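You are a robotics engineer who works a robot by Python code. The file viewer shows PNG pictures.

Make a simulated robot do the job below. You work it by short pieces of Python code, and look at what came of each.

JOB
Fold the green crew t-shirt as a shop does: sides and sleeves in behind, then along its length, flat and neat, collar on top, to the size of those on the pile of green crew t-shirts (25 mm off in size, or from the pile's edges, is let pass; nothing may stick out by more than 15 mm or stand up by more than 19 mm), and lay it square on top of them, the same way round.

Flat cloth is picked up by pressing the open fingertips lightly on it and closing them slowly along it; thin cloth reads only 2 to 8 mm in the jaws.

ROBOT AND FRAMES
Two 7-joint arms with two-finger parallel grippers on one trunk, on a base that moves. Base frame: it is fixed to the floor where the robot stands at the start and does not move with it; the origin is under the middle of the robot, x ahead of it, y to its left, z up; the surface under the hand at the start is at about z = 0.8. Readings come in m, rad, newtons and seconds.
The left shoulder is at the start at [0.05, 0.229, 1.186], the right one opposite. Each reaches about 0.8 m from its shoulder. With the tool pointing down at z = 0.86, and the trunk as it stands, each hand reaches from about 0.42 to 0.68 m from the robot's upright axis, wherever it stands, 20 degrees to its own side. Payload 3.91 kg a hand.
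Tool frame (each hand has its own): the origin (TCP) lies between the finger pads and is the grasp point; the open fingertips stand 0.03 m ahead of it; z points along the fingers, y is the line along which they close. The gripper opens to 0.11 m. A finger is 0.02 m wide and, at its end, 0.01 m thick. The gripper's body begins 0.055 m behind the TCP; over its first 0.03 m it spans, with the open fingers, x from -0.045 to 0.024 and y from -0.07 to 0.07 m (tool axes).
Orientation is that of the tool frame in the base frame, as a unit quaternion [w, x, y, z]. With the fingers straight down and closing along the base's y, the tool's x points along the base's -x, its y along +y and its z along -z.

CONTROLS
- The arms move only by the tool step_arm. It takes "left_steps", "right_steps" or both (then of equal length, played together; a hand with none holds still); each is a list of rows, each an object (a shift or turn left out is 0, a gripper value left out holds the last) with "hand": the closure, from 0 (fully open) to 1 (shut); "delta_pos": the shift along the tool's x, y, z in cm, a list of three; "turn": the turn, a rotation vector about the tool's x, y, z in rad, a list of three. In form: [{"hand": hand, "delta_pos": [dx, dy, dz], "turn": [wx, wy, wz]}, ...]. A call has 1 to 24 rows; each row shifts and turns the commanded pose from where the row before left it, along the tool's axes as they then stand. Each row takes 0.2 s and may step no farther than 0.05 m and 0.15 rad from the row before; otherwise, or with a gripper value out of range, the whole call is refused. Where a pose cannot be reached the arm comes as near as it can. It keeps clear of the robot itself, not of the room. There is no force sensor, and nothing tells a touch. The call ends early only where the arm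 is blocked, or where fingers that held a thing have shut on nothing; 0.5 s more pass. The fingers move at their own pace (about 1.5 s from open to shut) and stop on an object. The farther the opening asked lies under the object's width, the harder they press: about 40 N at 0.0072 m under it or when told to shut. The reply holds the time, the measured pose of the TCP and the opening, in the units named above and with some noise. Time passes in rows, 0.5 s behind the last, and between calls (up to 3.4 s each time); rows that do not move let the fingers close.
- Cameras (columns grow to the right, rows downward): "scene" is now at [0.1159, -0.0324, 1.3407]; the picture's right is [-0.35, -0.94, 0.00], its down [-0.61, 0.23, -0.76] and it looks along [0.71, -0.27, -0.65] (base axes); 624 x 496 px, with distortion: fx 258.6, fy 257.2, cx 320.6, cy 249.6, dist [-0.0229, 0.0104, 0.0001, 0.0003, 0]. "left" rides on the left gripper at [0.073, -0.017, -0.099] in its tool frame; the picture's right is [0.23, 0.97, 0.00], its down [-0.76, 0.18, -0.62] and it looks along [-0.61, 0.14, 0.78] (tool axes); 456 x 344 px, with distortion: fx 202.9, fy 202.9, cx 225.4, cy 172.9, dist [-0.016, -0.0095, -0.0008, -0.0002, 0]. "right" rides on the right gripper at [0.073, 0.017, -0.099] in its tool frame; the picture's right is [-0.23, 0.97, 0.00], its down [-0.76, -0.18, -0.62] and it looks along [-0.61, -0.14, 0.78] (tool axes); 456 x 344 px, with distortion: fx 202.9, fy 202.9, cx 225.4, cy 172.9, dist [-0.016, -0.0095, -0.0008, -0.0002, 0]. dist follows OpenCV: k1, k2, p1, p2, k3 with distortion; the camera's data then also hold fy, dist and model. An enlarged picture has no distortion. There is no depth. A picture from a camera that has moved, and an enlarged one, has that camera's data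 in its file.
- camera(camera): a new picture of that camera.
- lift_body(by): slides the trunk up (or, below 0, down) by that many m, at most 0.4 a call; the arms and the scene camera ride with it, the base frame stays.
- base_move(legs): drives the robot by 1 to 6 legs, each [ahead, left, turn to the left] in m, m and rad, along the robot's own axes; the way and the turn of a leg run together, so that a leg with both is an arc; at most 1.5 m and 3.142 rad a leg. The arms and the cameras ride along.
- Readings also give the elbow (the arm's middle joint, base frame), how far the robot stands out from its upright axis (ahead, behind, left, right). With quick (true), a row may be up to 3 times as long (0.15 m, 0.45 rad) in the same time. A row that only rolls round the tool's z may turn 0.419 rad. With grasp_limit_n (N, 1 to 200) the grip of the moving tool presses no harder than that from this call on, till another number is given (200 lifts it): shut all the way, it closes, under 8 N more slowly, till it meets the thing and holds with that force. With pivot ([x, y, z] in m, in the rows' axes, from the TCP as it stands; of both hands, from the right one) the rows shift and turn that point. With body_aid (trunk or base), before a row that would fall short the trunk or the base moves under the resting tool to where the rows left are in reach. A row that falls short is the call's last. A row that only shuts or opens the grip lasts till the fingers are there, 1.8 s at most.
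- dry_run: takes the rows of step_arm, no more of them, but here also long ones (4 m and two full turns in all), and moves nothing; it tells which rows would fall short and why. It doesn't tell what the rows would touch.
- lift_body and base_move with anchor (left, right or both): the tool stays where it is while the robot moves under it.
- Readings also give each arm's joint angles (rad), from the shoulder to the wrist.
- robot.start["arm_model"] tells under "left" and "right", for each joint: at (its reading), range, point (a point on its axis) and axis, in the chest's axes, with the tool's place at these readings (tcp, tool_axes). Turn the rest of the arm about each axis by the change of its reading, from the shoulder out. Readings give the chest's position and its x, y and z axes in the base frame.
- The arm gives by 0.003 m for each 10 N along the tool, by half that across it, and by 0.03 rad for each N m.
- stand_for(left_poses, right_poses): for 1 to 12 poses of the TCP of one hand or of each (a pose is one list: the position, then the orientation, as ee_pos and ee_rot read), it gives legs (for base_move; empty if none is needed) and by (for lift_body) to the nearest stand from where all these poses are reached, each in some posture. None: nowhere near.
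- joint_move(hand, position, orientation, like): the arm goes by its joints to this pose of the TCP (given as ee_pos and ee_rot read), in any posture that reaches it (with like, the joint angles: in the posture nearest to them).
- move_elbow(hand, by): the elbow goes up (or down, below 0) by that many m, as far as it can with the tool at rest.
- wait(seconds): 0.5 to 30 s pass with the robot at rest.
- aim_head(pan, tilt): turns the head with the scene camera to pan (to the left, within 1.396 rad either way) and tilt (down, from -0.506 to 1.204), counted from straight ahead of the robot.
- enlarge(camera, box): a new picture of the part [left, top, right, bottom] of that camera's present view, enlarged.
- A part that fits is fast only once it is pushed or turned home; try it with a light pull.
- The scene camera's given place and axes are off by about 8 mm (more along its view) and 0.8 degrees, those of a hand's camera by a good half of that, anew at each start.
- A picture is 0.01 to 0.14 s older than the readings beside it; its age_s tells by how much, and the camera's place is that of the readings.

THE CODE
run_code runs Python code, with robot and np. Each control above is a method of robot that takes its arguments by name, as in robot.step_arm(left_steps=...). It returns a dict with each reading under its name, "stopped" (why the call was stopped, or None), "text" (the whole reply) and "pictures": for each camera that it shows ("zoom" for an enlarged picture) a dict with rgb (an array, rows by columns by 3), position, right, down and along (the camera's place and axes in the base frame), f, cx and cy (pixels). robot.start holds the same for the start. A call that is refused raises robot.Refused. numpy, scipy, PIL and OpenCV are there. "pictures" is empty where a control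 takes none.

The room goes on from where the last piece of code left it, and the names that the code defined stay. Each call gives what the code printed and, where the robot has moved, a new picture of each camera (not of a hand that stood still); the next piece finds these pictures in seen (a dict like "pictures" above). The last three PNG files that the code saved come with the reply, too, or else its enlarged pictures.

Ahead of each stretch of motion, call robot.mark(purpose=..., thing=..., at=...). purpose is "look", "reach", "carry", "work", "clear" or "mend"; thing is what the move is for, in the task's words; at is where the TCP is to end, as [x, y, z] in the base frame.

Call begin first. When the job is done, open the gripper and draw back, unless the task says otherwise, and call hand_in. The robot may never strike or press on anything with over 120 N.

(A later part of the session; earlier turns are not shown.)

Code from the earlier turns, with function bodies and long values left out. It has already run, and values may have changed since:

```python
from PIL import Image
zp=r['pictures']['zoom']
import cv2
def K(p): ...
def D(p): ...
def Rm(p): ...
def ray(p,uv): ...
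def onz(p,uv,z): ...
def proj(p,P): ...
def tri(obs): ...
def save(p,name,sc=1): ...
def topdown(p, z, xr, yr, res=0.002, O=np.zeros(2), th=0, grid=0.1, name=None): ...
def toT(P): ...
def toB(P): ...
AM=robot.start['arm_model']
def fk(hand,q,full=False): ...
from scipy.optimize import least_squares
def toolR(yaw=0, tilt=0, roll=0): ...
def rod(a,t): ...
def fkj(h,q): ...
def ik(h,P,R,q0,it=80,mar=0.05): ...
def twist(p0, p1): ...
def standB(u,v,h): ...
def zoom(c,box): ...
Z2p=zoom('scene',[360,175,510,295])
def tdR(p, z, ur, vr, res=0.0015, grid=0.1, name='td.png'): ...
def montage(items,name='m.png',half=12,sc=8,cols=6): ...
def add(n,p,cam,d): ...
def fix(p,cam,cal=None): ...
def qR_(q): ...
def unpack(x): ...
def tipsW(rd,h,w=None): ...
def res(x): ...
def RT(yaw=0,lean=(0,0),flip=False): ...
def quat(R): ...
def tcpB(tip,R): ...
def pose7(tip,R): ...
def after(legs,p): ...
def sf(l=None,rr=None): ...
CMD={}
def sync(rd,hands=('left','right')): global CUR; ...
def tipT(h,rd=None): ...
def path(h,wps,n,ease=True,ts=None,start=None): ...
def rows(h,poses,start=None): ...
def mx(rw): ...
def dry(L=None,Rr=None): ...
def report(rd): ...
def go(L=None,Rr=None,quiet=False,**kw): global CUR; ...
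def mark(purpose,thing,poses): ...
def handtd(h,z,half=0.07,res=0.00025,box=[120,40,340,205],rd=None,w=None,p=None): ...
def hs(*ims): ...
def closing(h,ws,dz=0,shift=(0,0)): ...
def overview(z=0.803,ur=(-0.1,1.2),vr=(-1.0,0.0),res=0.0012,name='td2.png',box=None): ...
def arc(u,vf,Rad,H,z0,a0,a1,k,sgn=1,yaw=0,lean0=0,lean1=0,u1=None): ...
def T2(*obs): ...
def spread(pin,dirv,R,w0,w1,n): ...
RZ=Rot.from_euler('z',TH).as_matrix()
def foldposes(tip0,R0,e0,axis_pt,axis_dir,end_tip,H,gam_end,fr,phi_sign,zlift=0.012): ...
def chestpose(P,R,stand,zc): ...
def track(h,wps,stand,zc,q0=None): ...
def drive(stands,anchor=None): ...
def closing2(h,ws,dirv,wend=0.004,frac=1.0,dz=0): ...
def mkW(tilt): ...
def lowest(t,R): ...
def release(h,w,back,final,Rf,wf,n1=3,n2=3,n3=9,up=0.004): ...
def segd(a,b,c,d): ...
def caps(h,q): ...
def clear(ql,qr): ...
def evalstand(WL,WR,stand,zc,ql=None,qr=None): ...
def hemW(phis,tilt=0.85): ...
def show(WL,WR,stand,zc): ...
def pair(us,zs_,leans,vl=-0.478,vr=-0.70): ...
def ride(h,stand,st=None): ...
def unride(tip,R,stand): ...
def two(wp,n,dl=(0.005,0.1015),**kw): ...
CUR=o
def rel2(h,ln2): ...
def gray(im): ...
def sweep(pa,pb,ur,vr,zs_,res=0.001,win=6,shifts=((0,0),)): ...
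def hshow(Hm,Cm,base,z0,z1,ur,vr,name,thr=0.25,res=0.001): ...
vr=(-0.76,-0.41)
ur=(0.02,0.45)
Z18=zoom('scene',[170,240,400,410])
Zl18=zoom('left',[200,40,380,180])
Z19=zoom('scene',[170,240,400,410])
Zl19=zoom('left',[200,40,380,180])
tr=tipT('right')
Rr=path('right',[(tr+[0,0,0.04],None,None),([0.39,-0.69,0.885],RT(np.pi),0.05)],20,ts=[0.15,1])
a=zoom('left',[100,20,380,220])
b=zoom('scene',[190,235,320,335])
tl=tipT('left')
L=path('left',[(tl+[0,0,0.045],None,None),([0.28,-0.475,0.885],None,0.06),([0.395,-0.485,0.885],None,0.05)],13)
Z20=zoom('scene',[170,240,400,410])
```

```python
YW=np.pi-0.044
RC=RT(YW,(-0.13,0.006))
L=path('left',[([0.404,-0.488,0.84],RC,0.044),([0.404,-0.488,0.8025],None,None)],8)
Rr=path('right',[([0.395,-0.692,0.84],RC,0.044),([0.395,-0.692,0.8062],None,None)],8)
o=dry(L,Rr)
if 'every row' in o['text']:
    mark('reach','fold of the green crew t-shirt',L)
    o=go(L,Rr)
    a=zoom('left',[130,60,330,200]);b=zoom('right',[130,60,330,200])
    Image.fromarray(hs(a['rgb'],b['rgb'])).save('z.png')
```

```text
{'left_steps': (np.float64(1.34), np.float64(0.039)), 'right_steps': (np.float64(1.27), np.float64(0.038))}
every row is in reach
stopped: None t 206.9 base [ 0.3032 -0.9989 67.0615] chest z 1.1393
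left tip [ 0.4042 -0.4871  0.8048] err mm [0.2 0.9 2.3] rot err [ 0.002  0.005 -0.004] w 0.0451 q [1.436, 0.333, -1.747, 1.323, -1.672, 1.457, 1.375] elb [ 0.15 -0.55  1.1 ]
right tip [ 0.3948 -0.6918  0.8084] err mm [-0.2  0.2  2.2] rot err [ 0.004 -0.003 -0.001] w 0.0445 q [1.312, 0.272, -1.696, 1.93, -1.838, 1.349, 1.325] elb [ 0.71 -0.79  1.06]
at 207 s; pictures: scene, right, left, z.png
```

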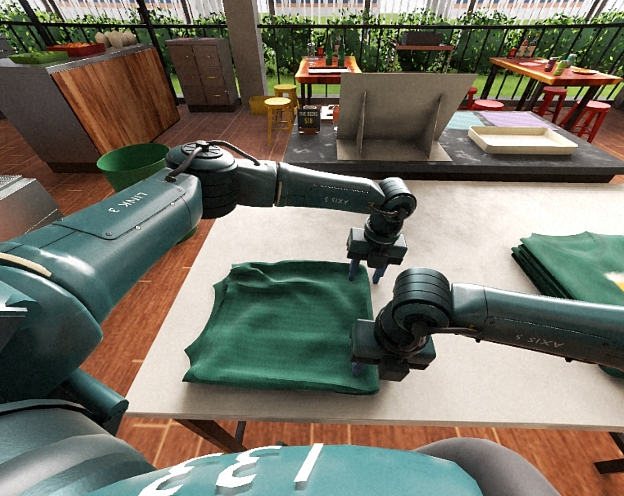

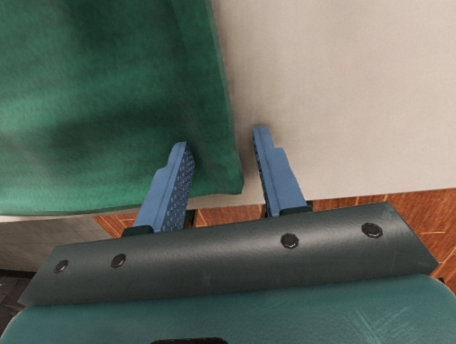

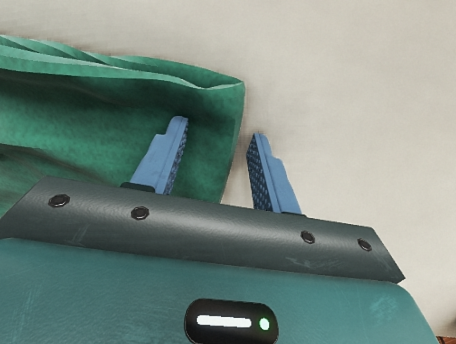

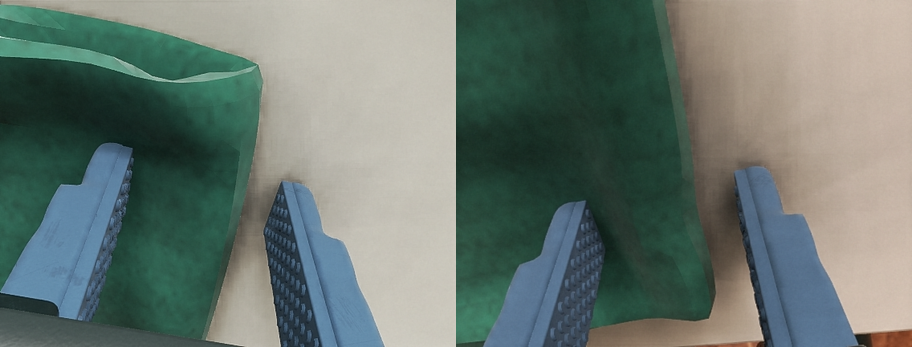

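```python
ws=[0.040,0.036,0.032,0.028,0.024,0.020,0.016,0.012,0,0]
L=closing2('left',ws,(-1,0.044),wend=0.008,dz=0.002);Rr=closing2('right',ws,(-1,0.044),wend=0.008,dz=0.002)
mark('reach','pinch the fold of the green crew t-shirt',L)
o=go(L,Rr)
a=zoom('left',[130,40,330,200]);b=zoom('right',[130,40,330,200])
Image.fromarray(hs(a['rgb'],b['rgb'])).save('z.png')
```

```text
stopped: stopped in row 8 (right hand): the held thing left the tool; the commanded pose is now the measured one t 209.6 base [ 0.3032 -0.9989 67.1761] chest z 1.1389
left tip [ 0.389  -0.4879  0.8088] err mm [ 3.  -0.7  4.3] rot err [-0.001  0.002  0.003] w 0.0115 q [1.447, 0.387, -1.745, 1.388, -1.672, 1.459, 1.375] elb [ 0.13 -0.55  1.1 ]
right tip [ 0.378  -0.6905  0.8112] err mm [1.  0.7 3. ] rot err [0.001 0.002 0.   ] w 0.0123 q [1.312, 0.218, -1.691, 1.913, -1.845, 1.363, 1.361] elb [ 0.69 -0.79  1.06]
time: 209.6
left_ee_pos: [0.7196, -0.611, 0.8385]
left_ee_rot: [-0.055, 0.843, 0.534, -0.034]
left_width: 0.0115
left_joint angles: [1.447, 0.387, -1.745, 1.388, -1.672, 1.459, 1.375]
left_elbow: [0.4542, -0.5709, 1.0989]
right_ee_pos: [0.6316, -0.7939, 0.8409]
right_ee_rot: [-0.056, 0.842, 0.535, -0.034]
right_width: 0.0123
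right_joint angles: [1.312, 0.218, -1.691, 1.913, -1.845, 1.363, 1.361]
right_elbow: [0.881, -0.9999, 1.058]
left joints allow a turn about the tool's z of: [4.363, -1.571]
right joints allow a turn about the tool's z of: [1.92, -4.363]
trunk travel left (down, up): [-0.359, 0.144]
robot x, y, heading: [0.4406, -1.0481, 0.778]
stands out: [0.6, 0.3, 0.4, 0.33]
chest position: [0.4402, -1.0446, 1.1389]
chest axes: [[0.7138, 0.7003, 0.0004], [-0.7003, 0.7138, 0.0002], [-0.0002, -0.0004, 1.0]]
head pan, tilt: [0.421, 0.752]
stopped in row 8 (right hand): the held thing left the tool; the commanded pose is now the measured one
Traceback (most recent call last):
  File "code91", line 5, in <module>
    o=go(L,Rr)
  File "code22", line 57, in go
    if o['stopped']: print(o['text']); raise RuntimeError('stopped')
                                       ^^^^^^^^^^^^^^^^^^^^^^^^^^^^^
RuntimeError: stopped
at 210 s; pictures: scene, right, left
```

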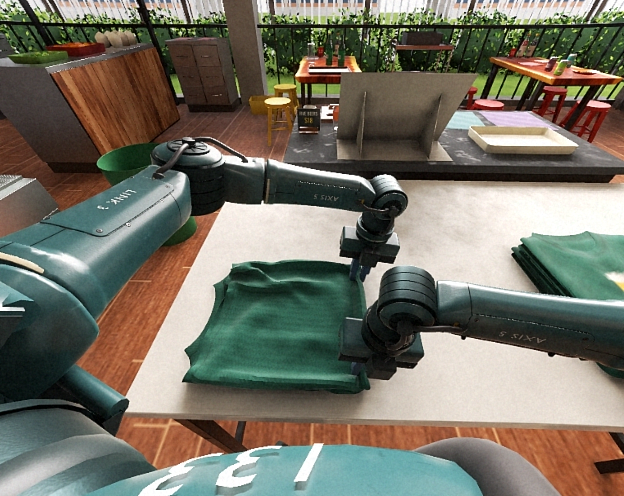

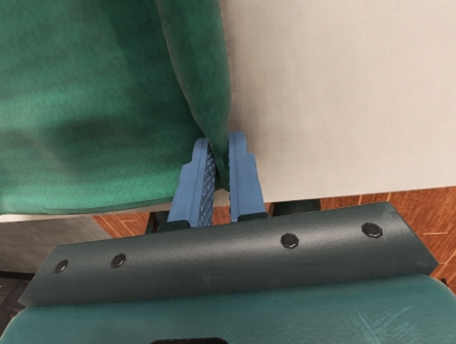

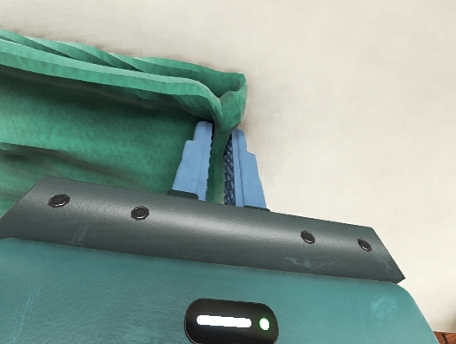

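```python
sync(CUR);CMD['left'][2]=0.012;CMD['right'][2]=0.012
L=[[CMD['left'][0],CMD['left'][1],0.0]]*2;Rr=[[CMD['right'][0],CMD['right'][1],0.0]]*2
o=go(L,Rr)
a=zoom('left',[130,40,330,200]);b=zoom('right',[130,40,330,200])
Image.fromarray(hs(a['rgb'],b['rgb'])).save('z.png')
```

```text
stopped: None t 214.9 base [ 0.3032 -0.9989 67.1761] chest z 1.139
left tip [ 0.389  -0.488   0.8084] err mm [ 0.  -0.1 -0.3] rot err [-0.003  0.001  0.003] w 0.0064 q [1.445, 0.389, -1.745, 1.388, -1.674, 1.457, 1.375] elb [ 0.13 -0.55  1.1 ]
right tip [ 0.3777 -0.6902  0.8114] err mm [-0.3  0.4  0.2] rot err [ 0.002  0.004 -0.002] w 0.0073 q [1.312, 0.22, -1.691, 1.915, -1.848, 1.361, 1.361] elb [ 0.69 -0.79  1.06]
at 215 s; pictures: scene, right, left, z.png
```

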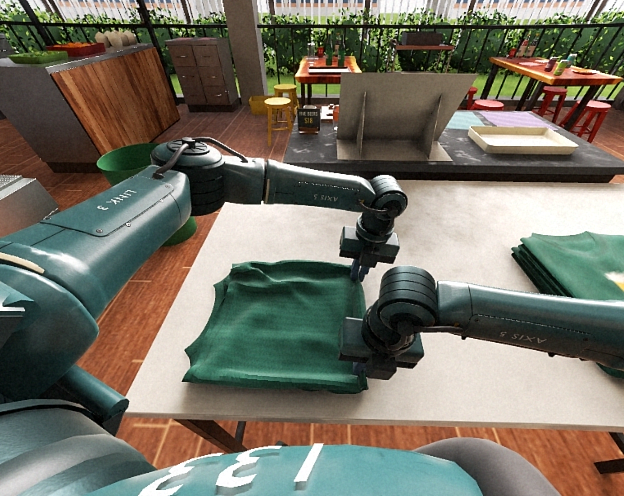

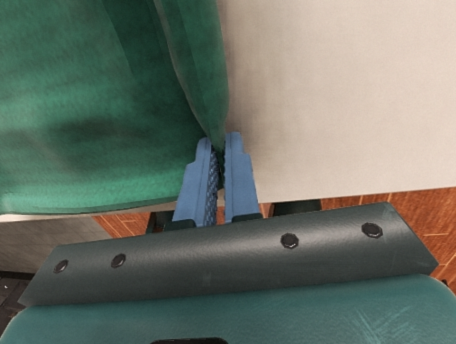

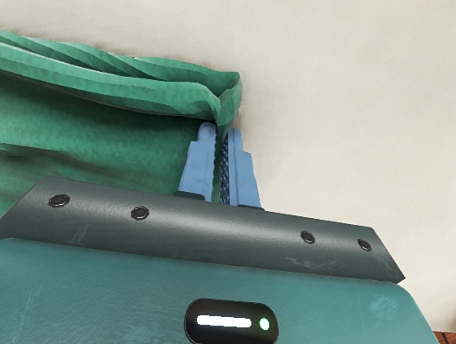

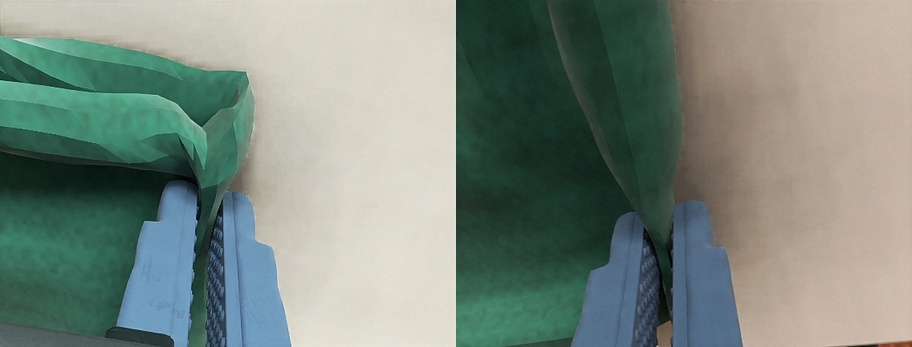

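```python
DSEP=0.2025
def pairpose(u,v,z,psi,ln):
    a=np.radians(psi);f=np.array([np.cos(a),np.sin(a)]);p=np.array([-np.sin(a),np.cos(a)])*DSEP/2
    R=RT(np.pi+a,tuple(ln*f))
    return ([u+p[0],v+p[1],z-0.0015],R,None),([u-p[0],v-p[1],z+0.0015],R,None)
def pairpath(wp,n,sub=1,**kw):
    W=[pairpose(*w) for w in wp]
    if 'ts' not in kw:
        c0=(tipT('left')+tipT('right'))/2;C=np.array([c0]+[w[:3] for w in wp]);d=np.linalg.norm(np.diff(C,axis=0),axis=1)+1e-3;kw['ts']=np.cumsum(d)/d.sum()
    return path('left',[w[0] for w in W],n,**kw),path('right',[w[1] for w in W],n,**kw)
L,Rr=pairpath([(0.383,-0.589,0.86,-3.2,0.1),(0.385,-0.585,0.96,-3.2,0.25),(0.39,-0.575,1.085,-3.2,0.25)],16)
o=dry(L,Rr)
if 'every row' in o['text']:
    mark('carry','folded green crew t-shirt',L)
    o=go(L,Rr)
```

```text
{'left_steps': (np.float64(2.2), np.float64(0.068)), 'right_steps': (np.float64(2.19), np.float64(0.069))}
every row is in reach
stopped: None t 218.6 base [ 0.3032 -0.9989 67.1761] chest z 1.1398
left tip [ 0.3952 -0.4729  1.0818] err mm [-0.5  1.  -1.7] rot err [ 0.007 -0.001 -0.002] w 0.0062 q [1.792, 0.585, -1.403, 1.468, -1.335, 1.641, 1.285] elb [ 0.07 -0.56  1.2 ]
right tip [ 0.3838 -0.676   1.0856] err mm [-0.5  0.1 -0.9] rot err [ 0.002  0.004 -0.004] w 0.0073 q [2.15, -0.024, -1.595, 1.635, -1.066, 1.74, 1.281] elb [ 0.61 -0.79  1.31]
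at 219 s; pictures: scene, right, left
```

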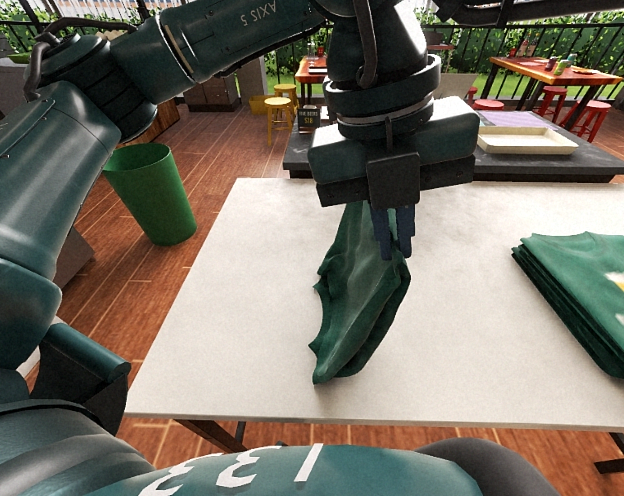

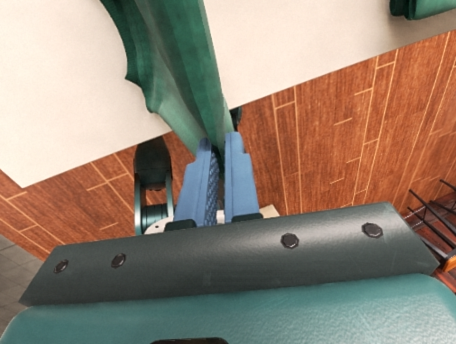

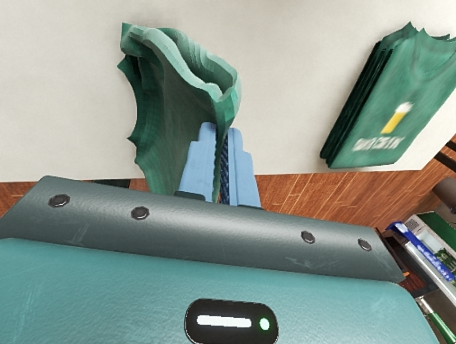

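```python
robot.mark(purpose='carry',thing='folded green crew t-shirt',at=[float(x) for x in CMD['left'][0]+[0,0,0.135]])
o=robot.lift_body(by=0.135);sync(o);report(o)
Z21=zoom('scene',[270,180,470,400]);Zl21=zoom('left',[90,0,310,200]);Zr21=zoom('right',[90,0,310,200])
save(Z21,'z.png');Image.fromarray(hs(Zl21['rgb'],Zr21['rgb'])).save('z2.png')
```

```text
stopped: None t 221.0 base [ 0.3032 -0.9989 67.1761] chest z 1.2739
left tip [ 0.3953 -0.4727  1.2156] err mm [0. 0. 0.] rot err [0. 0. 0.] w 0.0062 q [1.801, 0.586, -1.417, 1.47, -1.328, 1.632, 1.283] elb [ 0.07 -0.56  1.34]
right tip [ 0.384  -0.6761  1.2194] err mm [0. 0. 0.] rot err [0. 0. 0.] w 0.0073 q [2.15, -0.026, -1.595, 1.635, -1.068, 1.738, 1.281] elb [ 0.61 -0.79  1.44]
at 221 s; pictures: scene, right, left, z.png, z2.png
```

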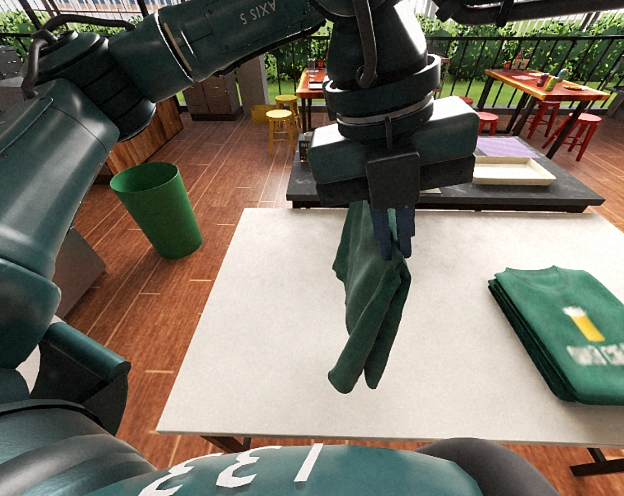

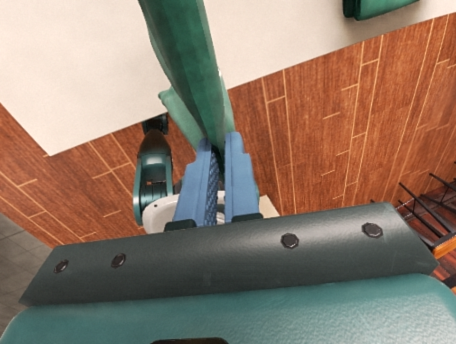

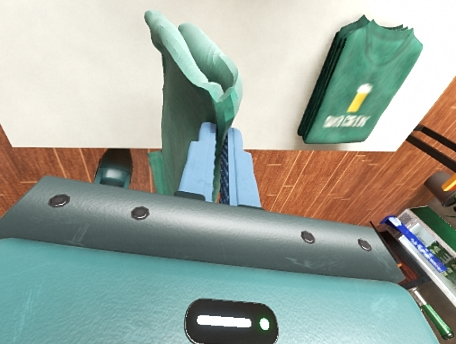

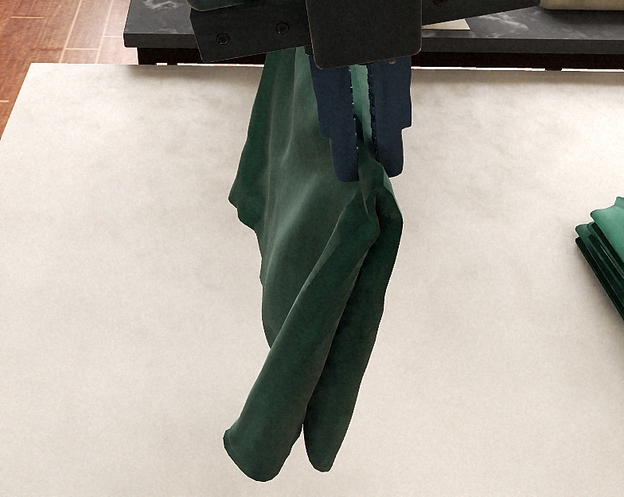

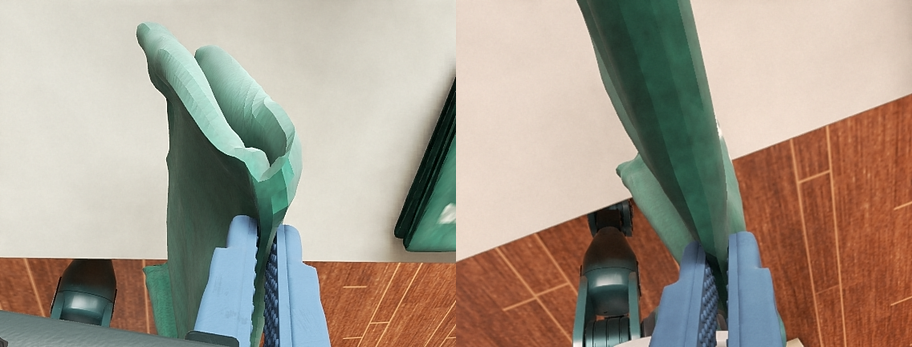

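```python
b0=after([],CUR['robot x, y, heading']);hd=b0[2];fw=np.array([np.cos(np.radians(hd)),np.sin(np.radians(hd))])
c1=b0[:2]+0.61*fw;c0=np.array([0.39,-0.574])
wp=[(*(c0+(c1-c0)*f),1.2175+0.015*f,-3.2+(hd+3.2)*f,0.25) for f in np.linspace(0,1,7)[1:]]
L,Rr=pairpath(wp,20)
o=dry(L,Rr)
if 'every row' in o['text']:
    robot.mark(purpose='carry',thing='folded green crew t-shirt',at=[float(x) for x in toB([0.84,-0.37,1.26])])
    o=go(L,Rr)
    o=drive([(0.966,-0.975,92.3)])
    o=robot.aim_head(pan=0.0,tilt=0.75);sync(o);report(o)
```

```text
{'left_steps': (np.float64(0.59), np.float64(0.079)), 'right_steps': (np.float64(2.1), np.float64(0.079))}
every row is in reach
stopped: None t 228.8 base [ 0.3032 -0.9989 67.0615] chest z 1.2739
left tip [ 0.4467 -0.3979  1.2318] err mm [ 0.2 -0.5  0.8] rot err [ 0.001 -0.007 -0.001] w 0.0062 q [1.894, 0.284, -1.56, 1.061, -1.52, 1.628, 2.353] elb [ 0.16 -0.57  1.37]
right tip [ 0.6334 -0.4772  1.2343] err mm [ 0.2 -1.3  0.3] rot err [ 0.    -0.004  0.001] w 0.007 q [1.915, 0.288, -1.59, 1.063, -1.497, 1.623, -0.798] elb [ 0.71 -0.8   1.38]
stopped: None t 235.1 base [ 0.9544 -0.9661 93.0165] chest z 1.2737
left tip [ 0.8262 -0.3636  1.2318] err mm [0. 0. 0.] rot err [0. 0. 0.] w 0.0053 q [1.894, 0.284, -1.559, 1.061, -1.518, 1.63, 2.347] elb [ 0.64 -0.64  1.37]
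right tip [ 1.0288 -0.3526  1.2351] err mm [0. 0. 0.] rot err [0. 0. 0.] w 0.0067 q [1.915, 0.288, -1.592, 1.061, -1.499, 1.623, -0.796] elb [ 1.24 -0.61  1.38]
stopped: None t 236.5 base [ 0.9545 -0.9661 93.0165] chest z 1.2737
left tip [ 0.8264 -0.3635  1.2318] err mm [0. 0. 0.] rot err [0. 0. 0.] w 0.0053 q [1.894, 0.284, -1.559, 1.061, -1.518, 1.63, 2.347] elb [ 0.64 -0.64  1.37]
right tip [ 1.0291 -0.3525  1.235 ] err mm [0. 0. 0.] rot err [0. 0. 0.] w 0.0067 q [1.915, 0.288, -1.592, 1.061, -1.499, 1.623, -0.796] elb [ 1.24 -0.61  1.38]
at 237 s; pictures: scene, right, left
```

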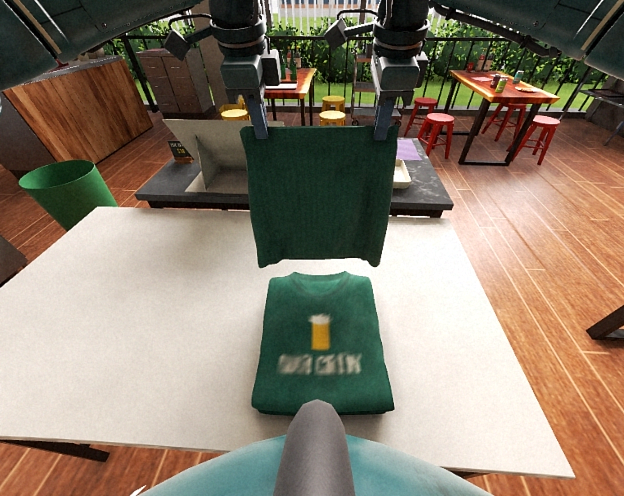

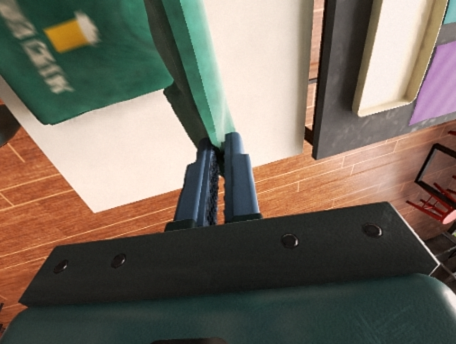

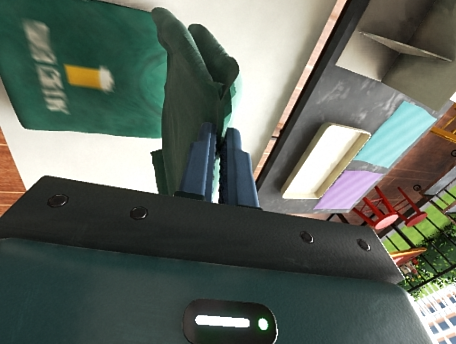

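```python
Z22=zoom('scene',[225,255,420,425]);Z22h=zoom('scene',[220,100,420,280])
S22={c:robot.camera(camera=c)['pictures'][c] for c in ['scene','left','right']}
pu=(0.74,1.15);pv=(-0.75,-0.29)
a=tdR(fix(Z22,'scene'),0.848,pu,pv,res=0.0008,grid=0.05,name=None)
b=tdR(fix(zoom('left',[0,0,200,150]),'left'),0.848,pu,pv,res=0.0008,grid=0.05,name=None)
c=tdR(fix(zoom('right',[0,0,200,150]),'right'),0.848,pu,pv,res=0.0008,grid=0.05,name=None)
Image.fromarray(hs(a,b,c)).save('td.png');save(Z22h,'z.png',1.5);save(Z22,'z2.png',1.3)
```

```text
at 237 s; pictures: td.png, z.png, z2.png
```

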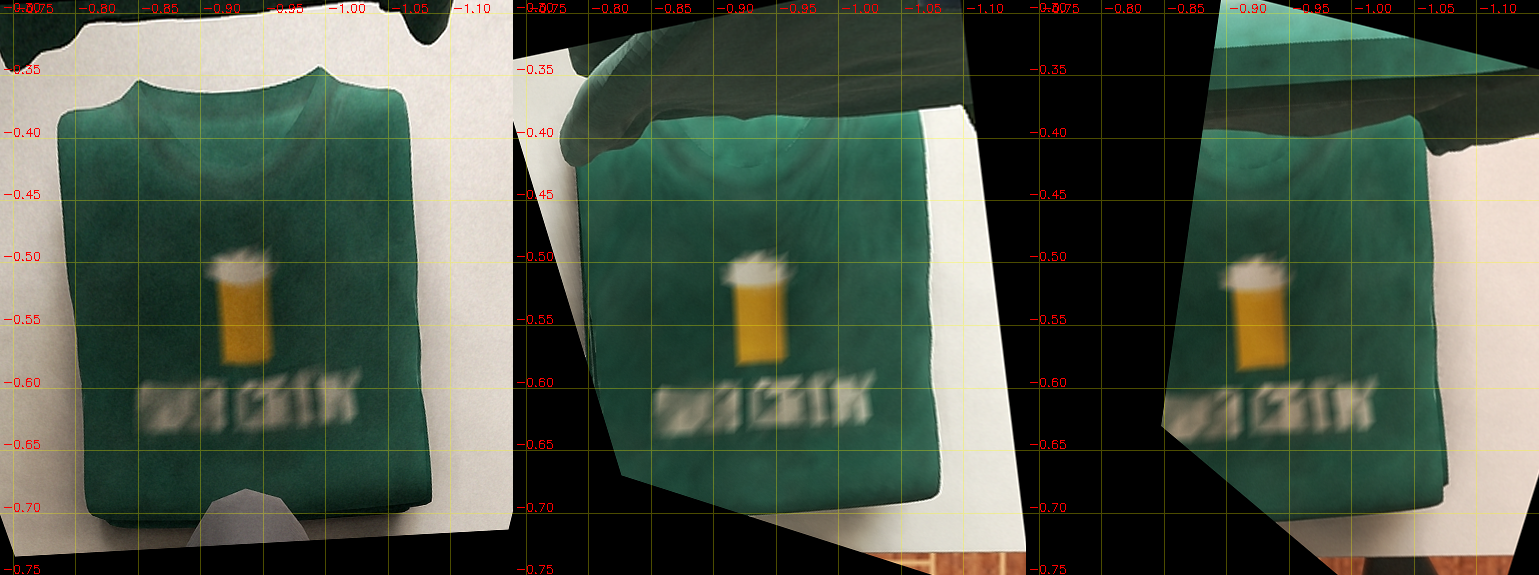

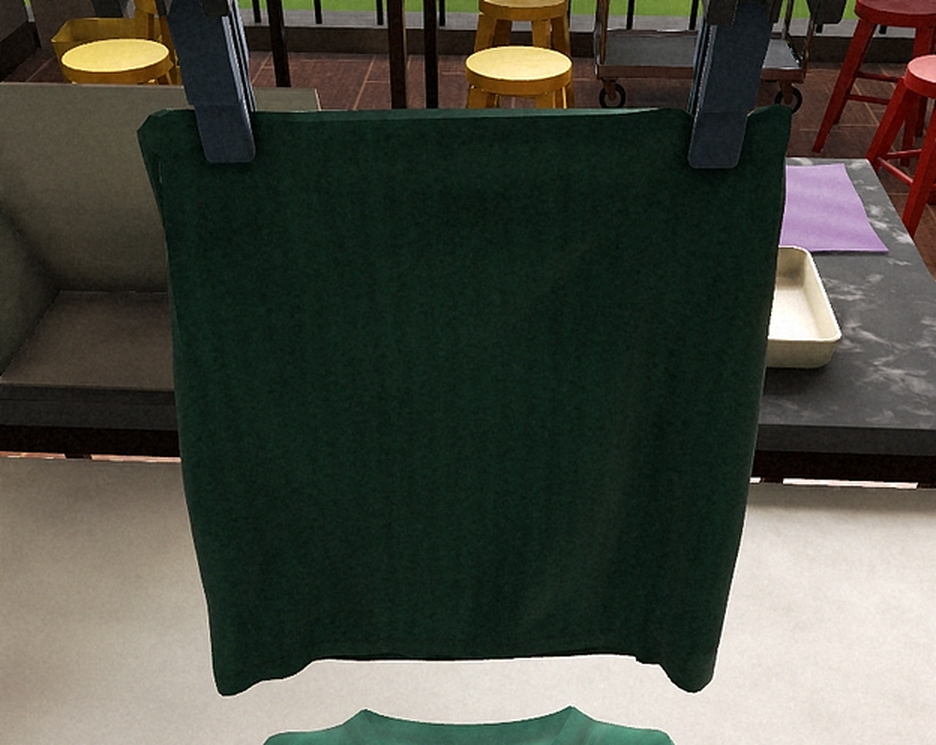

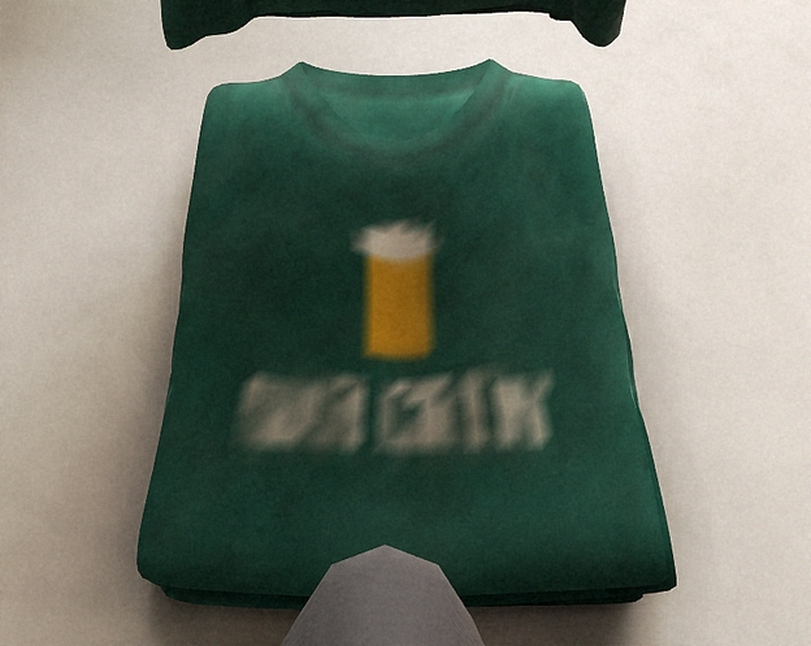

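```python
p=fix(Z2p,'scene')
for n,pts,z in [('bottom',[[155,445],[552,385]],0.806),('mid',[[185,428],[586,358]],0.824),('top',[[183,402],[591,343]],0.843)]:
    print(n,toT(onz(p,pts,z))[:,:2].round(3).tolist())
p=fix(zp,'scene')
for n,pts,z in [('bottom tips',[[88,254],[106,310]],0.806),('mid',[[91,237],[115,290]],0.824),('top',[[94,220]],0.841)]:
    print(n,toT(onz(p,pts,z))[:,:2].round(3).tolist())
# hanging packet: intersect rays with the vertical plane through the hands
def onv(p,uv,v):
    d=ray(p,uv);o_=toT(p['position']);dT=d@RZ;t=(v-o_[1])/dT[:,1];return o_+dT*t[:,None]
ph=fix(Z22h,'scene')
print(onv(ph,np.array([[138,130],[790,110],[226,163],[714,168],[200,110],[720,110]])/1.5,-0.362).round(3))
print(onv(ph,np.array([[220,695],[700,692],[470,657]])/1.5,-0.38).round(3))
print('hem L',T2((Z22h,'scene',(222/1.5,694/1.5)),(S22['left'],'left',(155,10))))
print('hem R',T2((Z22h,'scene',(700/1.5,690/1.5)),(S22['right'],'right',(164,90))),T2((Z22h,'scene',(700/1.5,690/1.5)),(S22['left'],'left',(152,153))))
```

```text
bottom [[0.806, -0.694], [1.08, -0.684]]
mid [[0.82, -0.697], [1.098, -0.68]]
top [[0.816, -0.692], [1.089, -0.683]]
bottom tips [[0.989, -0.334], [0.84, -0.341]]
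mid [[0.99, -0.335], [0.847, -0.349]]
top [[0.994, -0.337]]
[[ 0.78  -0.362  1.239]
 [ 1.06  -0.362  1.253]
 [ 0.816 -0.362  1.226]
 [ 1.032 -0.362  1.228]
 [ 0.809 -0.362  1.248]
 [ 1.031 -0.362  1.252]]
[[ 0.761 -0.38   0.886]
 [ 1.073 -0.38   0.909]
 [ 0.927 -0.38   0.932]]
hem L (array([ 0.7791, -0.416 ,  0.9294]), array([0.0014, 0.0014]))
hem R (array([ 1.0559, -0.4031,  0.934 ]), array([0.0105, 0.0105])) (array([ 1.0649, -0.3996,  0.9284]), array([0.0036, 0.0036]))
at 237 s; pictures: none, as the robot has not moved
```

```python
def lay(d,z,ln,du=0): return (0.952-0.061*d+du,-0.675+0.998*d,z,93.5,ln)
L,Rr=pairpath([lay(0.385,1.20,0.4),lay(0.395,1.145,0.45)],10)
L2,R2_=[path(h,[pairpose(*w)[i] for w in [lay(0.34,1.13,0.42),lay(0.27,1.105,0.42),lay(0.185,1.05,0.55)]],13,start=P_[-1]) for i,(h,P_) in enumerate((('left',L),('right',Rr)))]
o=dry(L+L2,Rr+R2_)
if 'every row' in o['text']:
    mark('carry','folded green crew t-shirt onto the pile',L)
    o=go(L,Rr)
    a=zoom('scene',[220,110,420,320]);save(a,'z.png')
    a=zoom('left',[60,0,300,200]);b=zoom('right',[60,0,300,200]);Image.fromarray(hs(a['rgb'],b['rgb'])).save('z2.png')
```

```text
{'left_steps': (np.float64(2.29), np.float64(0.034)), 'right_steps': (np.float64(2.29), np.float64(0.033))}
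every row is in reach
stopped: None t 239.0 base [ 0.9545 -0.9661 93.0165] chest z 1.2737
left tip [ 0.8273 -0.2869  1.1431] err mm [ 0.5  0.1 -0.4] rot err [ 0.004 -0.001  0.   ] w 0.0053 q [1.733, 0.229, -1.649, 0.965, -1.724, 1.3, 2.344] elb [ 0.66 -0.63  1.32]
right tip [ 1.0293 -0.2746  1.1465] err mm [ 0.4  0.  -0. ] rot err [-0.    -0.     0.001] w 0.0067 q [1.749, 0.262, -1.67, 0.981, -1.698, 1.283, -0.827] elb [ 1.23 -0.6   1.33]
at 240 s; pictures: scene, right, left, z.png, z2.png
```

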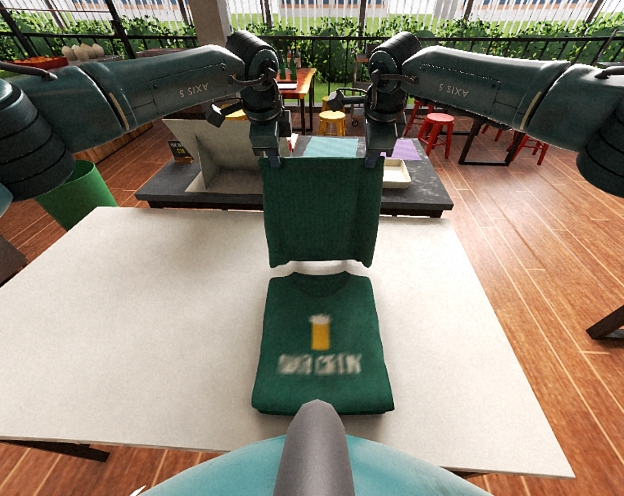

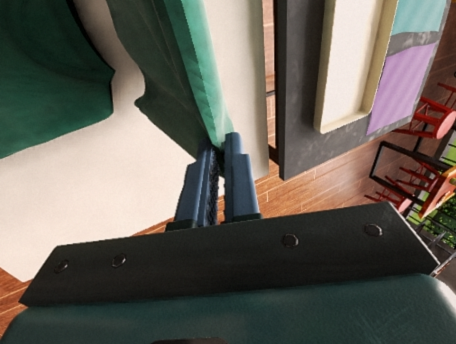

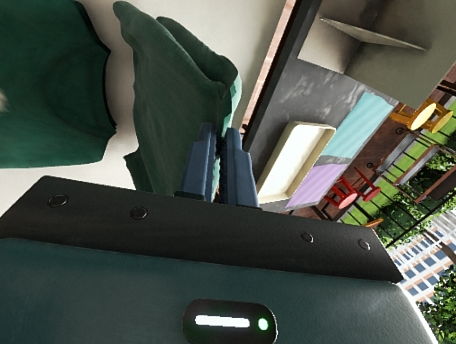

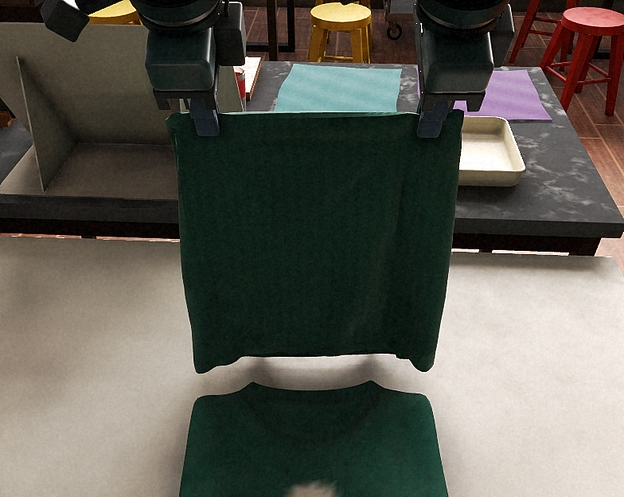

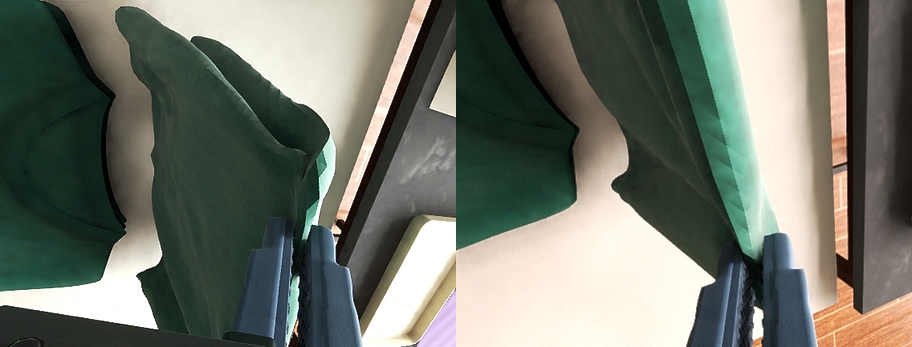

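```python
L,Rr=pairpath([lay(0.372,1.13,0.45),lay(0.33,1.122,0.42),lay(0.265,1.10,0.42),lay(0.185,1.055,0.55)],15)
o=dry(L,Rr)
if 'every row' in o['text']:
    mark('carry','folded green crew t-shirt onto the pile',L)
    o=go(L,Rr)
    a=zoom('scene',[210,170,430,340]);save(a,'z.png')
    a=zoom('left',[100,0,400,220]);b=zoom('right',[60,0,360,220]);Image.fromarray(hs(a['rgb'],b['rgb'])).save('z2.png')
```

```text
{'left_steps': (np.float64(1.99), np.float64(0.027)), 'right_steps': (np.float64(1.99), np.float64(0.027))}
every row is in reach
stopped: None t 243.2 base [ 0.9545 -0.9661 93.0165] chest z 1.2734
left tip [ 0.8393 -0.4961  1.0538] err mm [-0.3  0.4  0.3] rot err [-0.    -0.     0.001] w 0.0053 q [1.332, 0.6, -1.428, 2.098, -2.286, 1.613, 3.009] elb [ 0.55 -0.68  1.21]
right tip [ 1.0414 -0.4841  1.0565] err mm [-0.3  0.1  0. ] rot err [0.    0.004 0.002] w 0.0067 q [1.719, 0.646, -1.836, 2.121, -2.124, 1.326, 0.012] elb [ 1.34 -0.64  1.31]
at 244 s; pictures: scene, right, left, z.png, z2.png
```

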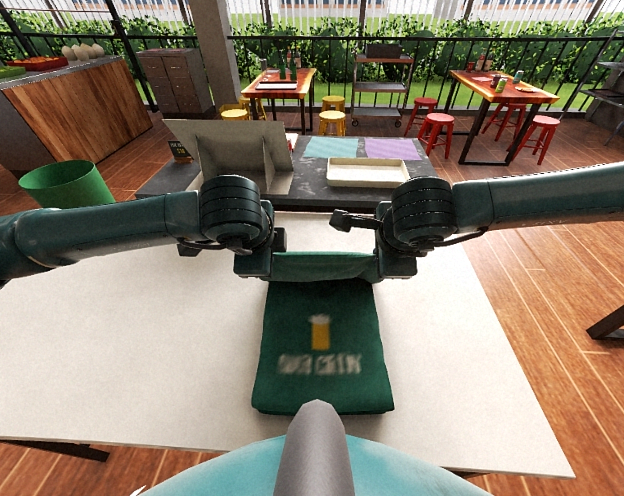

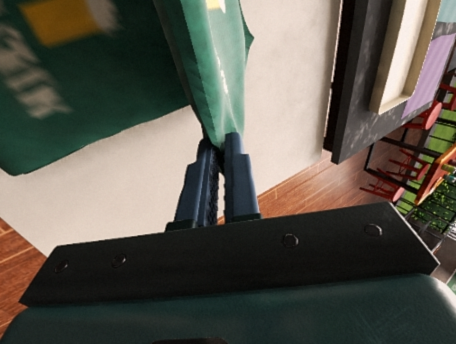

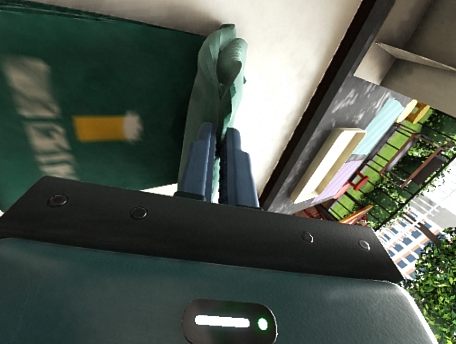

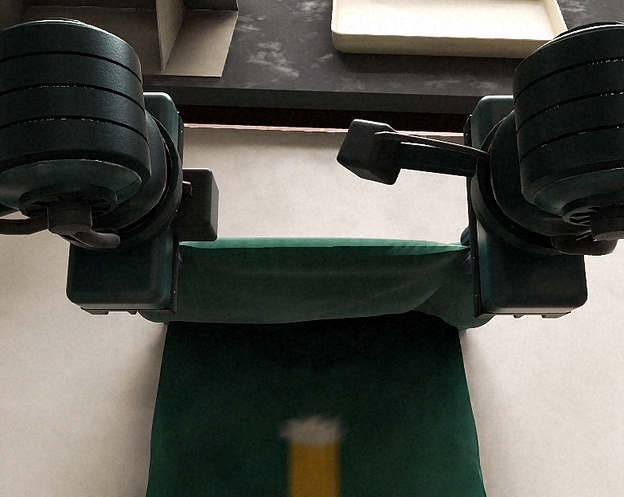

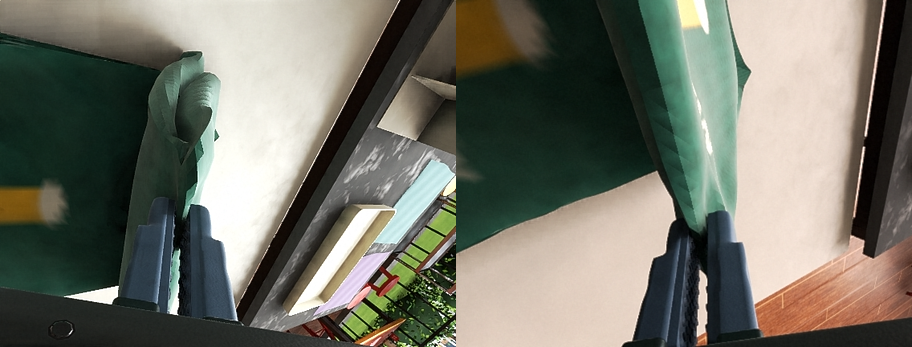

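```python
def wpl(lnf): return [lay(0.185,1.055,0.55),lay(0.15,1.025,0.65),lay(0.105,0.98,0.55+(lnf-0.55)*0.45),lay(0.05,0.92,0.55+(lnf-0.55)*0.8),lay(0,0.884,lnf),lay(-0.045,0.905,lnf)]
for lnf in [1.2,1.0]:
  W=[pairpose(*w) for w in wpl(lnf)]
  for vb in [-1.15,-1.2]:
    for zc in [1.27,1.15,1.08,1.02]:
        st=(0.965,vb,93)
        a=track('left',[w[0] for w in W],st,zc);b=track('right',[w[1] for w in W],st,zc)
        print(lnf,vb,zc,(a[0]*1000).round(0),(b[0]*1000).round(0),a[1][-2].round(2),round(a[2],2),round(b[2],2))
```

```text
1.2 -1.15 1.27 [  0.   0.   1.  98. 160. 167.] [ 0.  0.  0. 33. 66. 60.] [ 1.06  0.62 -1.57  1.91 -2.81  1.24  2.95] 1.14 1.24
1.2 -1.15 1.15 [  0.   0.   0.  51. 112. 113.] [ 0.  0.  0.  0. 27. 16.] [ 1.15  0.67 -1.45  2.2  -2.81  1.51  2.95] 1.04 1.2
1.2 -1.15 1.08 [ 0.  0.  0. 19. 79. 76.] [ 0.  0.  0.  0.  3. 11.] [ 1.2   0.66 -1.37  2.31 -2.81  1.65  2.95] 0.98 1.12
1.2 -1.15 1.02 [ 0.  0.  0.  0. 48. 45.] [ 0.  0.  0.  0.  0. 27.] [ 1.25  0.62 -1.31  2.36 -2.81  1.76  2.95] 0.94 1.09
1.2 -1.2 1.27 [  0.   0.   0.  83. 145. 152.] [ 0.  0.  0. 29. 65. 61.] [ 1.1   0.55 -1.6   1.73 -2.81  1.14  2.95] 1.14 1.24
1.2 -1.2 1.15 [  0.   0.   0.  40. 100. 101.] [ 0.  0.  0.  0. 29. 21.] [ 1.2   0.63 -1.49  2.03 -2.81  1.39  2.95] 1.05 1.2
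1.2 -1.2 1.08 [ 0.  0.  0. 10. 69. 68.] [0. 0. 0. 0. 7. 0.] [ 1.25  0.63 -1.42  2.13 -2.81  1.51  2.95] 1.0 1.12
1.2 -1.2 1.02 [ 0.  0.  0.  0. 41. 37.] [0. 0. 0. 0. 0. 0.] [ 1.31  0.61 -1.37  2.19 -2.81  1.61  2.95] 0.95 1.09
1.0 -1.15 1.27 [  0.   0.   0.  55. 107. 114.] [ 0.  0.  0.  5. 36. 33.] [ 0.99  0.61 -1.53  1.91 -2.81  1.28  2.95] 1.12 1.26
1.0 -1.15 1.15 [ 0.  0.  0. 10. 61. 64.] [0. 0. 0. 0. 0. 0.] [ 1.06  0.64 -1.4   2.18 -2.81  1.56  2.95] 1.02 1.16
1.0 -1.15 1.08 [ 0.  0.  0.  0. 29. 29.] [0. 0. 0. 0. 0. 7.] [ 1.11  0.61 -1.32  2.28 -2.81  1.71  2.95] 0.96 1.11
1.0 -1.15 1.02 [ 0.  0.  0.  0.  0. 12.] [ 0.  0.  0.  0.  0. 13.] [ 1.16  0.55 -1.25  2.33 -2.81  1.84  2.95] 0.91 1.09
1.0 -1.2 1.27 [ 0.  0.  0. 40. 91. 98.] [ 0.  0.  0.  0. 32. 31.] [ 1.03  0.54 -1.56  1.74 -2.81  1.18  2.95] 1.13 1.26
1.0 -1.2 1.15 [ 0.  0.  0.  0. 48. 51.] [0. 0. 0. 0. 0. 0.] [ 1.12  0.6  -1.44  2.01 -2.81  1.44  2.95] 1.03 1.16
1.0 -1.2 1.08 [ 0.  0.  0.  0. 18. 18.] [0. 0. 0. 0. 0. 0.] [ 1.17  0.59 -1.37  2.11 -2.81  1.57  2.95] 0.97 1.11
1.0 -1.2 1.02 [0. 0. 0. 0. 0. 0.] [0. 0. 0. 0. 0. 0.] [ 1.26  0.56 -1.31  2.16 -2.75  1.67  2.95] 0.93 1.09
at 244 s; pictures: none, as the robot has not moved
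```

```python
def ik_j3(h,P,R,q0,j3):
    rg=np.array(AM[h]['range'])
    def f(x):
        q=np.insert(x,2,j3);p,Rt,_,_=fkj(h,q);return np.r_[P-p,0.3*cv2.Rodrigues(R@Rt.T)[0].ravel()]
    x0=np.delete(q0,2);lo=np.delete(rg[:,0],2)+0.03;hi=np.delete(rg[:,1],2)-0.03
    s_=least_squares(f,np.clip(x0,lo+1e-3,hi-1e-3),bounds=(lo,hi));q=np.insert(s_.x,2,j3)
    return q,np.linalg.norm(s_.fun),fkj(h,q)[3]
W=[pairpose(*w) for w in wpl(1.2)]
for vb,zc in [(-1.19,1.15),(-1.19,1.08)]:
  st=(0.965,vb,93);print(vb,zc)
  for j3 in [-1.4,-1.0,-0.7,-0.4]:
    for i,h in enumerate(['left','right']):
        q=np.array([1.5,0.3,j3,1.0,-1.7,1.3,2.3 if i==0 else -0.8]);E=[];Q=[]
        for w in W:
            P,Rc=chestpose(tcpB(w[i][0],w[i][1]),w[i][1],st,zc);q,e,pt=ik_j3(h,P,Rc,q,j3);E.append(e);Q.append(q)
        print(' ',j3,h,(np.array(E)*1000).round(0),Q[0].round(2),Q[-2].round(2),round(pt[3][2]+zc,2))
```

```text
-1.19 1.15
  -1.4 left [  0.   0.   0.  41. 101. 100.] [ 1.66  0.21 -1.4   0.96 -1.98  1.37  2.33] [ 1.12  0.64 -1.4   2.09 -2.83  1.44  2.97] 1.04
  -1.4 right [ 0.  0.  0. 35. 96. 93.] [ 1.66  0.27 -1.4   0.99 -1.96  1.36 -0.86] [ 1.11  0.75 -1.4   2.13 -2.83  1.36 -0.19] 1.05
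  -1.0 left [  0.   0.   0.  66. 118. 118.] [ 1.48  0.14 -1.    0.96 -2.34  1.53  2.22] [ 0.78  0.69 -1.    2.12 -2.83  1.31  2.64] 0.99
  -1.0 right [  0.   0.   0.  54. 107. 106.] [ 1.48  0.2  -1.    0.99 -2.3   1.53 -0.96] [ 0.76  0.77 -1.    2.14 -2.83  1.25 -0.5 ] 1.0
  -0.7 left [  0.   0.  24.  84. 126. 128.] [ 1.37  0.04 -0.7   0.96 -2.63  1.62  2.1 ] [ 0.5   0.64 -0.7   2.12 -2.83  1.19  2.37] 0.94
  -0.7 right [  0.   0.   9.  69. 112. 112.] [ 1.37  0.11 -0.7   0.99 -2.58  1.62 -1.08] [ 0.49  0.71 -0.7   2.14 -2.83  1.15 -0.75] 0.95
  -0.4 left [ 23.  39.  66. 102. 129. 133.] [ 1.31 -0.05 -0.4   0.94 -2.83  1.68  1.94] [ 0.21  0.45 -0.4   2.1  -2.83  1.02  2.  ] 0.89
  -0.4 right [ 12.  25.  49.  84. 113. 115.] [ 1.3  -0.01 -0.4   0.99 -2.83  1.69 -1.24] [ 0.22  0.53 -0.4   2.12 -2.83  1.02 -1.09] 0.9
-1.19 1.08
  -1.4 left [ 0.  0.  0.  8. 67. 65.] [ 1.8   0.15 -1.4   0.82 -1.89  1.44  2.24] [ 1.22  0.63 -1.4   2.18 -2.83  1.56  2.97] 1.0
  -1.4 right [ 0.  0.  0.  3. 61. 55.] [ 1.8   0.21 -1.4   0.85 -1.87  1.43 -0.94] [ 1.22  0.74 -1.4   2.23 -2.83  1.49 -0.15] 1.01
  -1.0 left [ 0.  0.  0. 38. 89. 85.] [ 1.64  0.09 -1.    0.82 -2.27  1.59  2.16] [ 0.9   0.65 -1.    2.22 -2.83  1.5   2.68] 0.93
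  -1.0 right [ 0.  0.  0. 26. 77. 72.] [ 1.64  0.15 -1.    0.85 -2.24  1.59 -1.02] [ 0.89  0.75 -1.    2.25 -2.83  1.43 -0.45] 0.94
  -0.7 left [  0.   0.   5.  63. 103. 101.] [ 1.55  0.01 -0.7   0.82 -2.57  1.67  2.06] [ 0.64  0.61 -0.7   2.24 -2.83  1.42  2.42] 0.88
  -0.7 right [ 0.  0.  0. 47. 87. 84.] [ 1.54  0.07 -0.7   0.85 -2.53  1.68 -1.12] [ 0.63  0.69 -0.7   2.26 -2.83  1.37 -0.69] 0.9
  -0.4 left [ 12.  28.  55.  90. 116. 115.] [ 1.49 -0.09 -0.4   0.81 -2.83  1.72  1.93] [ 0.37  0.46 -0.4   2.25 -2.83  1.31  2.1 ] 0.83
  -0.4 right [ 2. 15. 38. 71. 97. 95.] [ 1.48 -0.04 -0.4   0.85 -2.83  1.74 -1.25] [ 0.36  0.53 -0.4   2.27 -2.83  1.29 -1.  ] 0.84
at 244 s; pictures: none, as the robot has not moved
```

```python
W=[pairpose(*w) for w in wpl(0.97)]
for ub in [0.985,1.03]:
  for vb in [-1.16,-1.19]:
    for zc in [1.12,1.08,1.04]:
        st=(ub,vb,93)
        a=track('left',[w[0] for w in W],st,zc);b=track('right',[w[1] for w in W],st,zc)
        print(ub,vb,zc,(a[0]*1000).round(0),(b[0]*1000).round(0),a[1][0,3].round(2),b[1][0,3].round(2),a[1][-2].round(2),b[1][-2].round(2))
```

```text
0.985 -1.16 1.12 [ 0.  0.  0.  0. 35. 36.] [0. 0. 0. 0. 0. 0.] 1.16 1.11 [ 1.08  0.69 -1.36  2.22 -2.81  1.56  2.95] [ 1.64  0.53 -2.06  2.21 -2.77  1.46  0.4 ]
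0.985 -1.16 1.08 [ 0.  0.  0.  0. 16. 16.] [0. 0. 0. 0. 0. 0.] 1.08 1.04 [ 1.1   0.67 -1.32  2.27 -2.81  1.65  2.95] [ 1.74  0.55 -2.01  2.26 -2.65  1.46  0.37]
0.985 -1.16 1.04 [0. 0. 0. 0. 0. 0.] [0. 0. 0. 0. 0. 0.] 0.98 0.93 [ 1.13  0.64 -1.26  2.31 -2.8   1.73  2.94] [ 1.84  0.57 -1.96  2.28 -2.52  1.46  0.32]
0.985 -1.19 1.12 [ 0.  0.  0.  0. 28. 29.] [0. 0. 0. 0. 0. 0.] 0.94 0.9 [ 1.11  0.66 -1.39  2.12 -2.81  1.49  2.95] [ 1.64  0.54 -2.04  2.12 -2.75  1.37  0.35]
0.985 -1.19 1.08 [ 0.  0.  0.  0. 10. 10.] [0. 0. 0. 0. 0. 0.] 0.85 0.8 [ 1.14  0.65 -1.35  2.17 -2.81  1.57  2.95] [ 1.74  0.56 -2.    2.16 -2.64  1.38  0.31]
0.985 -1.19 1.04 [0. 0. 0. 0. 0. 0.] [0. 0. 0. 0. 0. 0.] 0.73 0.66 [ 1.21  0.64 -1.31  2.21 -2.76  1.64  2.95] [ 1.84  0.57 -1.96  2.19 -2.52  1.38  0.26]
1.03 -1.16 1.12 [ 0.  0.  0.  0. 28. 28.] [0. 0. 0. 0. 0. 0.] 1.19 1.0 [ 1.07  0.85 -1.37  2.27 -2.81  1.45  2.95] [ 1.66  0.35 -2.06  2.12 -2.69  1.49  0.47]
1.03 -1.16 1.08 [ 0.  0.  0.  0.  9. 11.] [0. 0. 0. 0. 0. 0.] 1.12 0.92 [ 1.09  0.84 -1.32  2.33 -2.81  1.53  2.95] [ 1.77  0.37 -2.01  2.17 -2.57  1.49  0.44]
1.03 -1.16 1.04 [ 0.  0.  0.  0.  0. 15.] [0. 0. 0. 0. 0. 0.] 1.03 0.8 [ 1.18  0.83 -1.29  2.36 -2.73  1.6   2.95] [ 1.86  0.39 -1.95  2.19 -2.46  1.48  0.39]
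1.03 -1.19 1.12 [ 0.  0.  0.  0. 21. 22.] [0. 0. 0. 0. 0. 0.] 0.99 0.76 [ 1.11  0.82 -1.4   2.17 -2.81  1.39  2.95] [ 1.66  0.37 -2.05  2.03 -2.68  1.4   0.41]
1.03 -1.19 1.08 [0. 0. 0. 0. 3. 2.] [0. 0. 0. 0. 0. 0.] 0.9 0.64 [ 1.14  0.81 -1.36  2.22 -2.81  1.46  2.95] [ 1.76  0.38 -2.01  2.07 -2.57  1.4   0.37]
1.03 -1.19 1.04 [0. 0. 0. 0. 0. 0.] [0. 0. 0. 0. 0. 0.] 0.79 0.45 [ 1.26  0.82 -1.36  2.25 -2.7   1.51  2.95] [ 1.86  0.4  -1.96  2.1  -2.46  1.4   0.33]
at 244 s; pictures: none, as the robot has not moved
```

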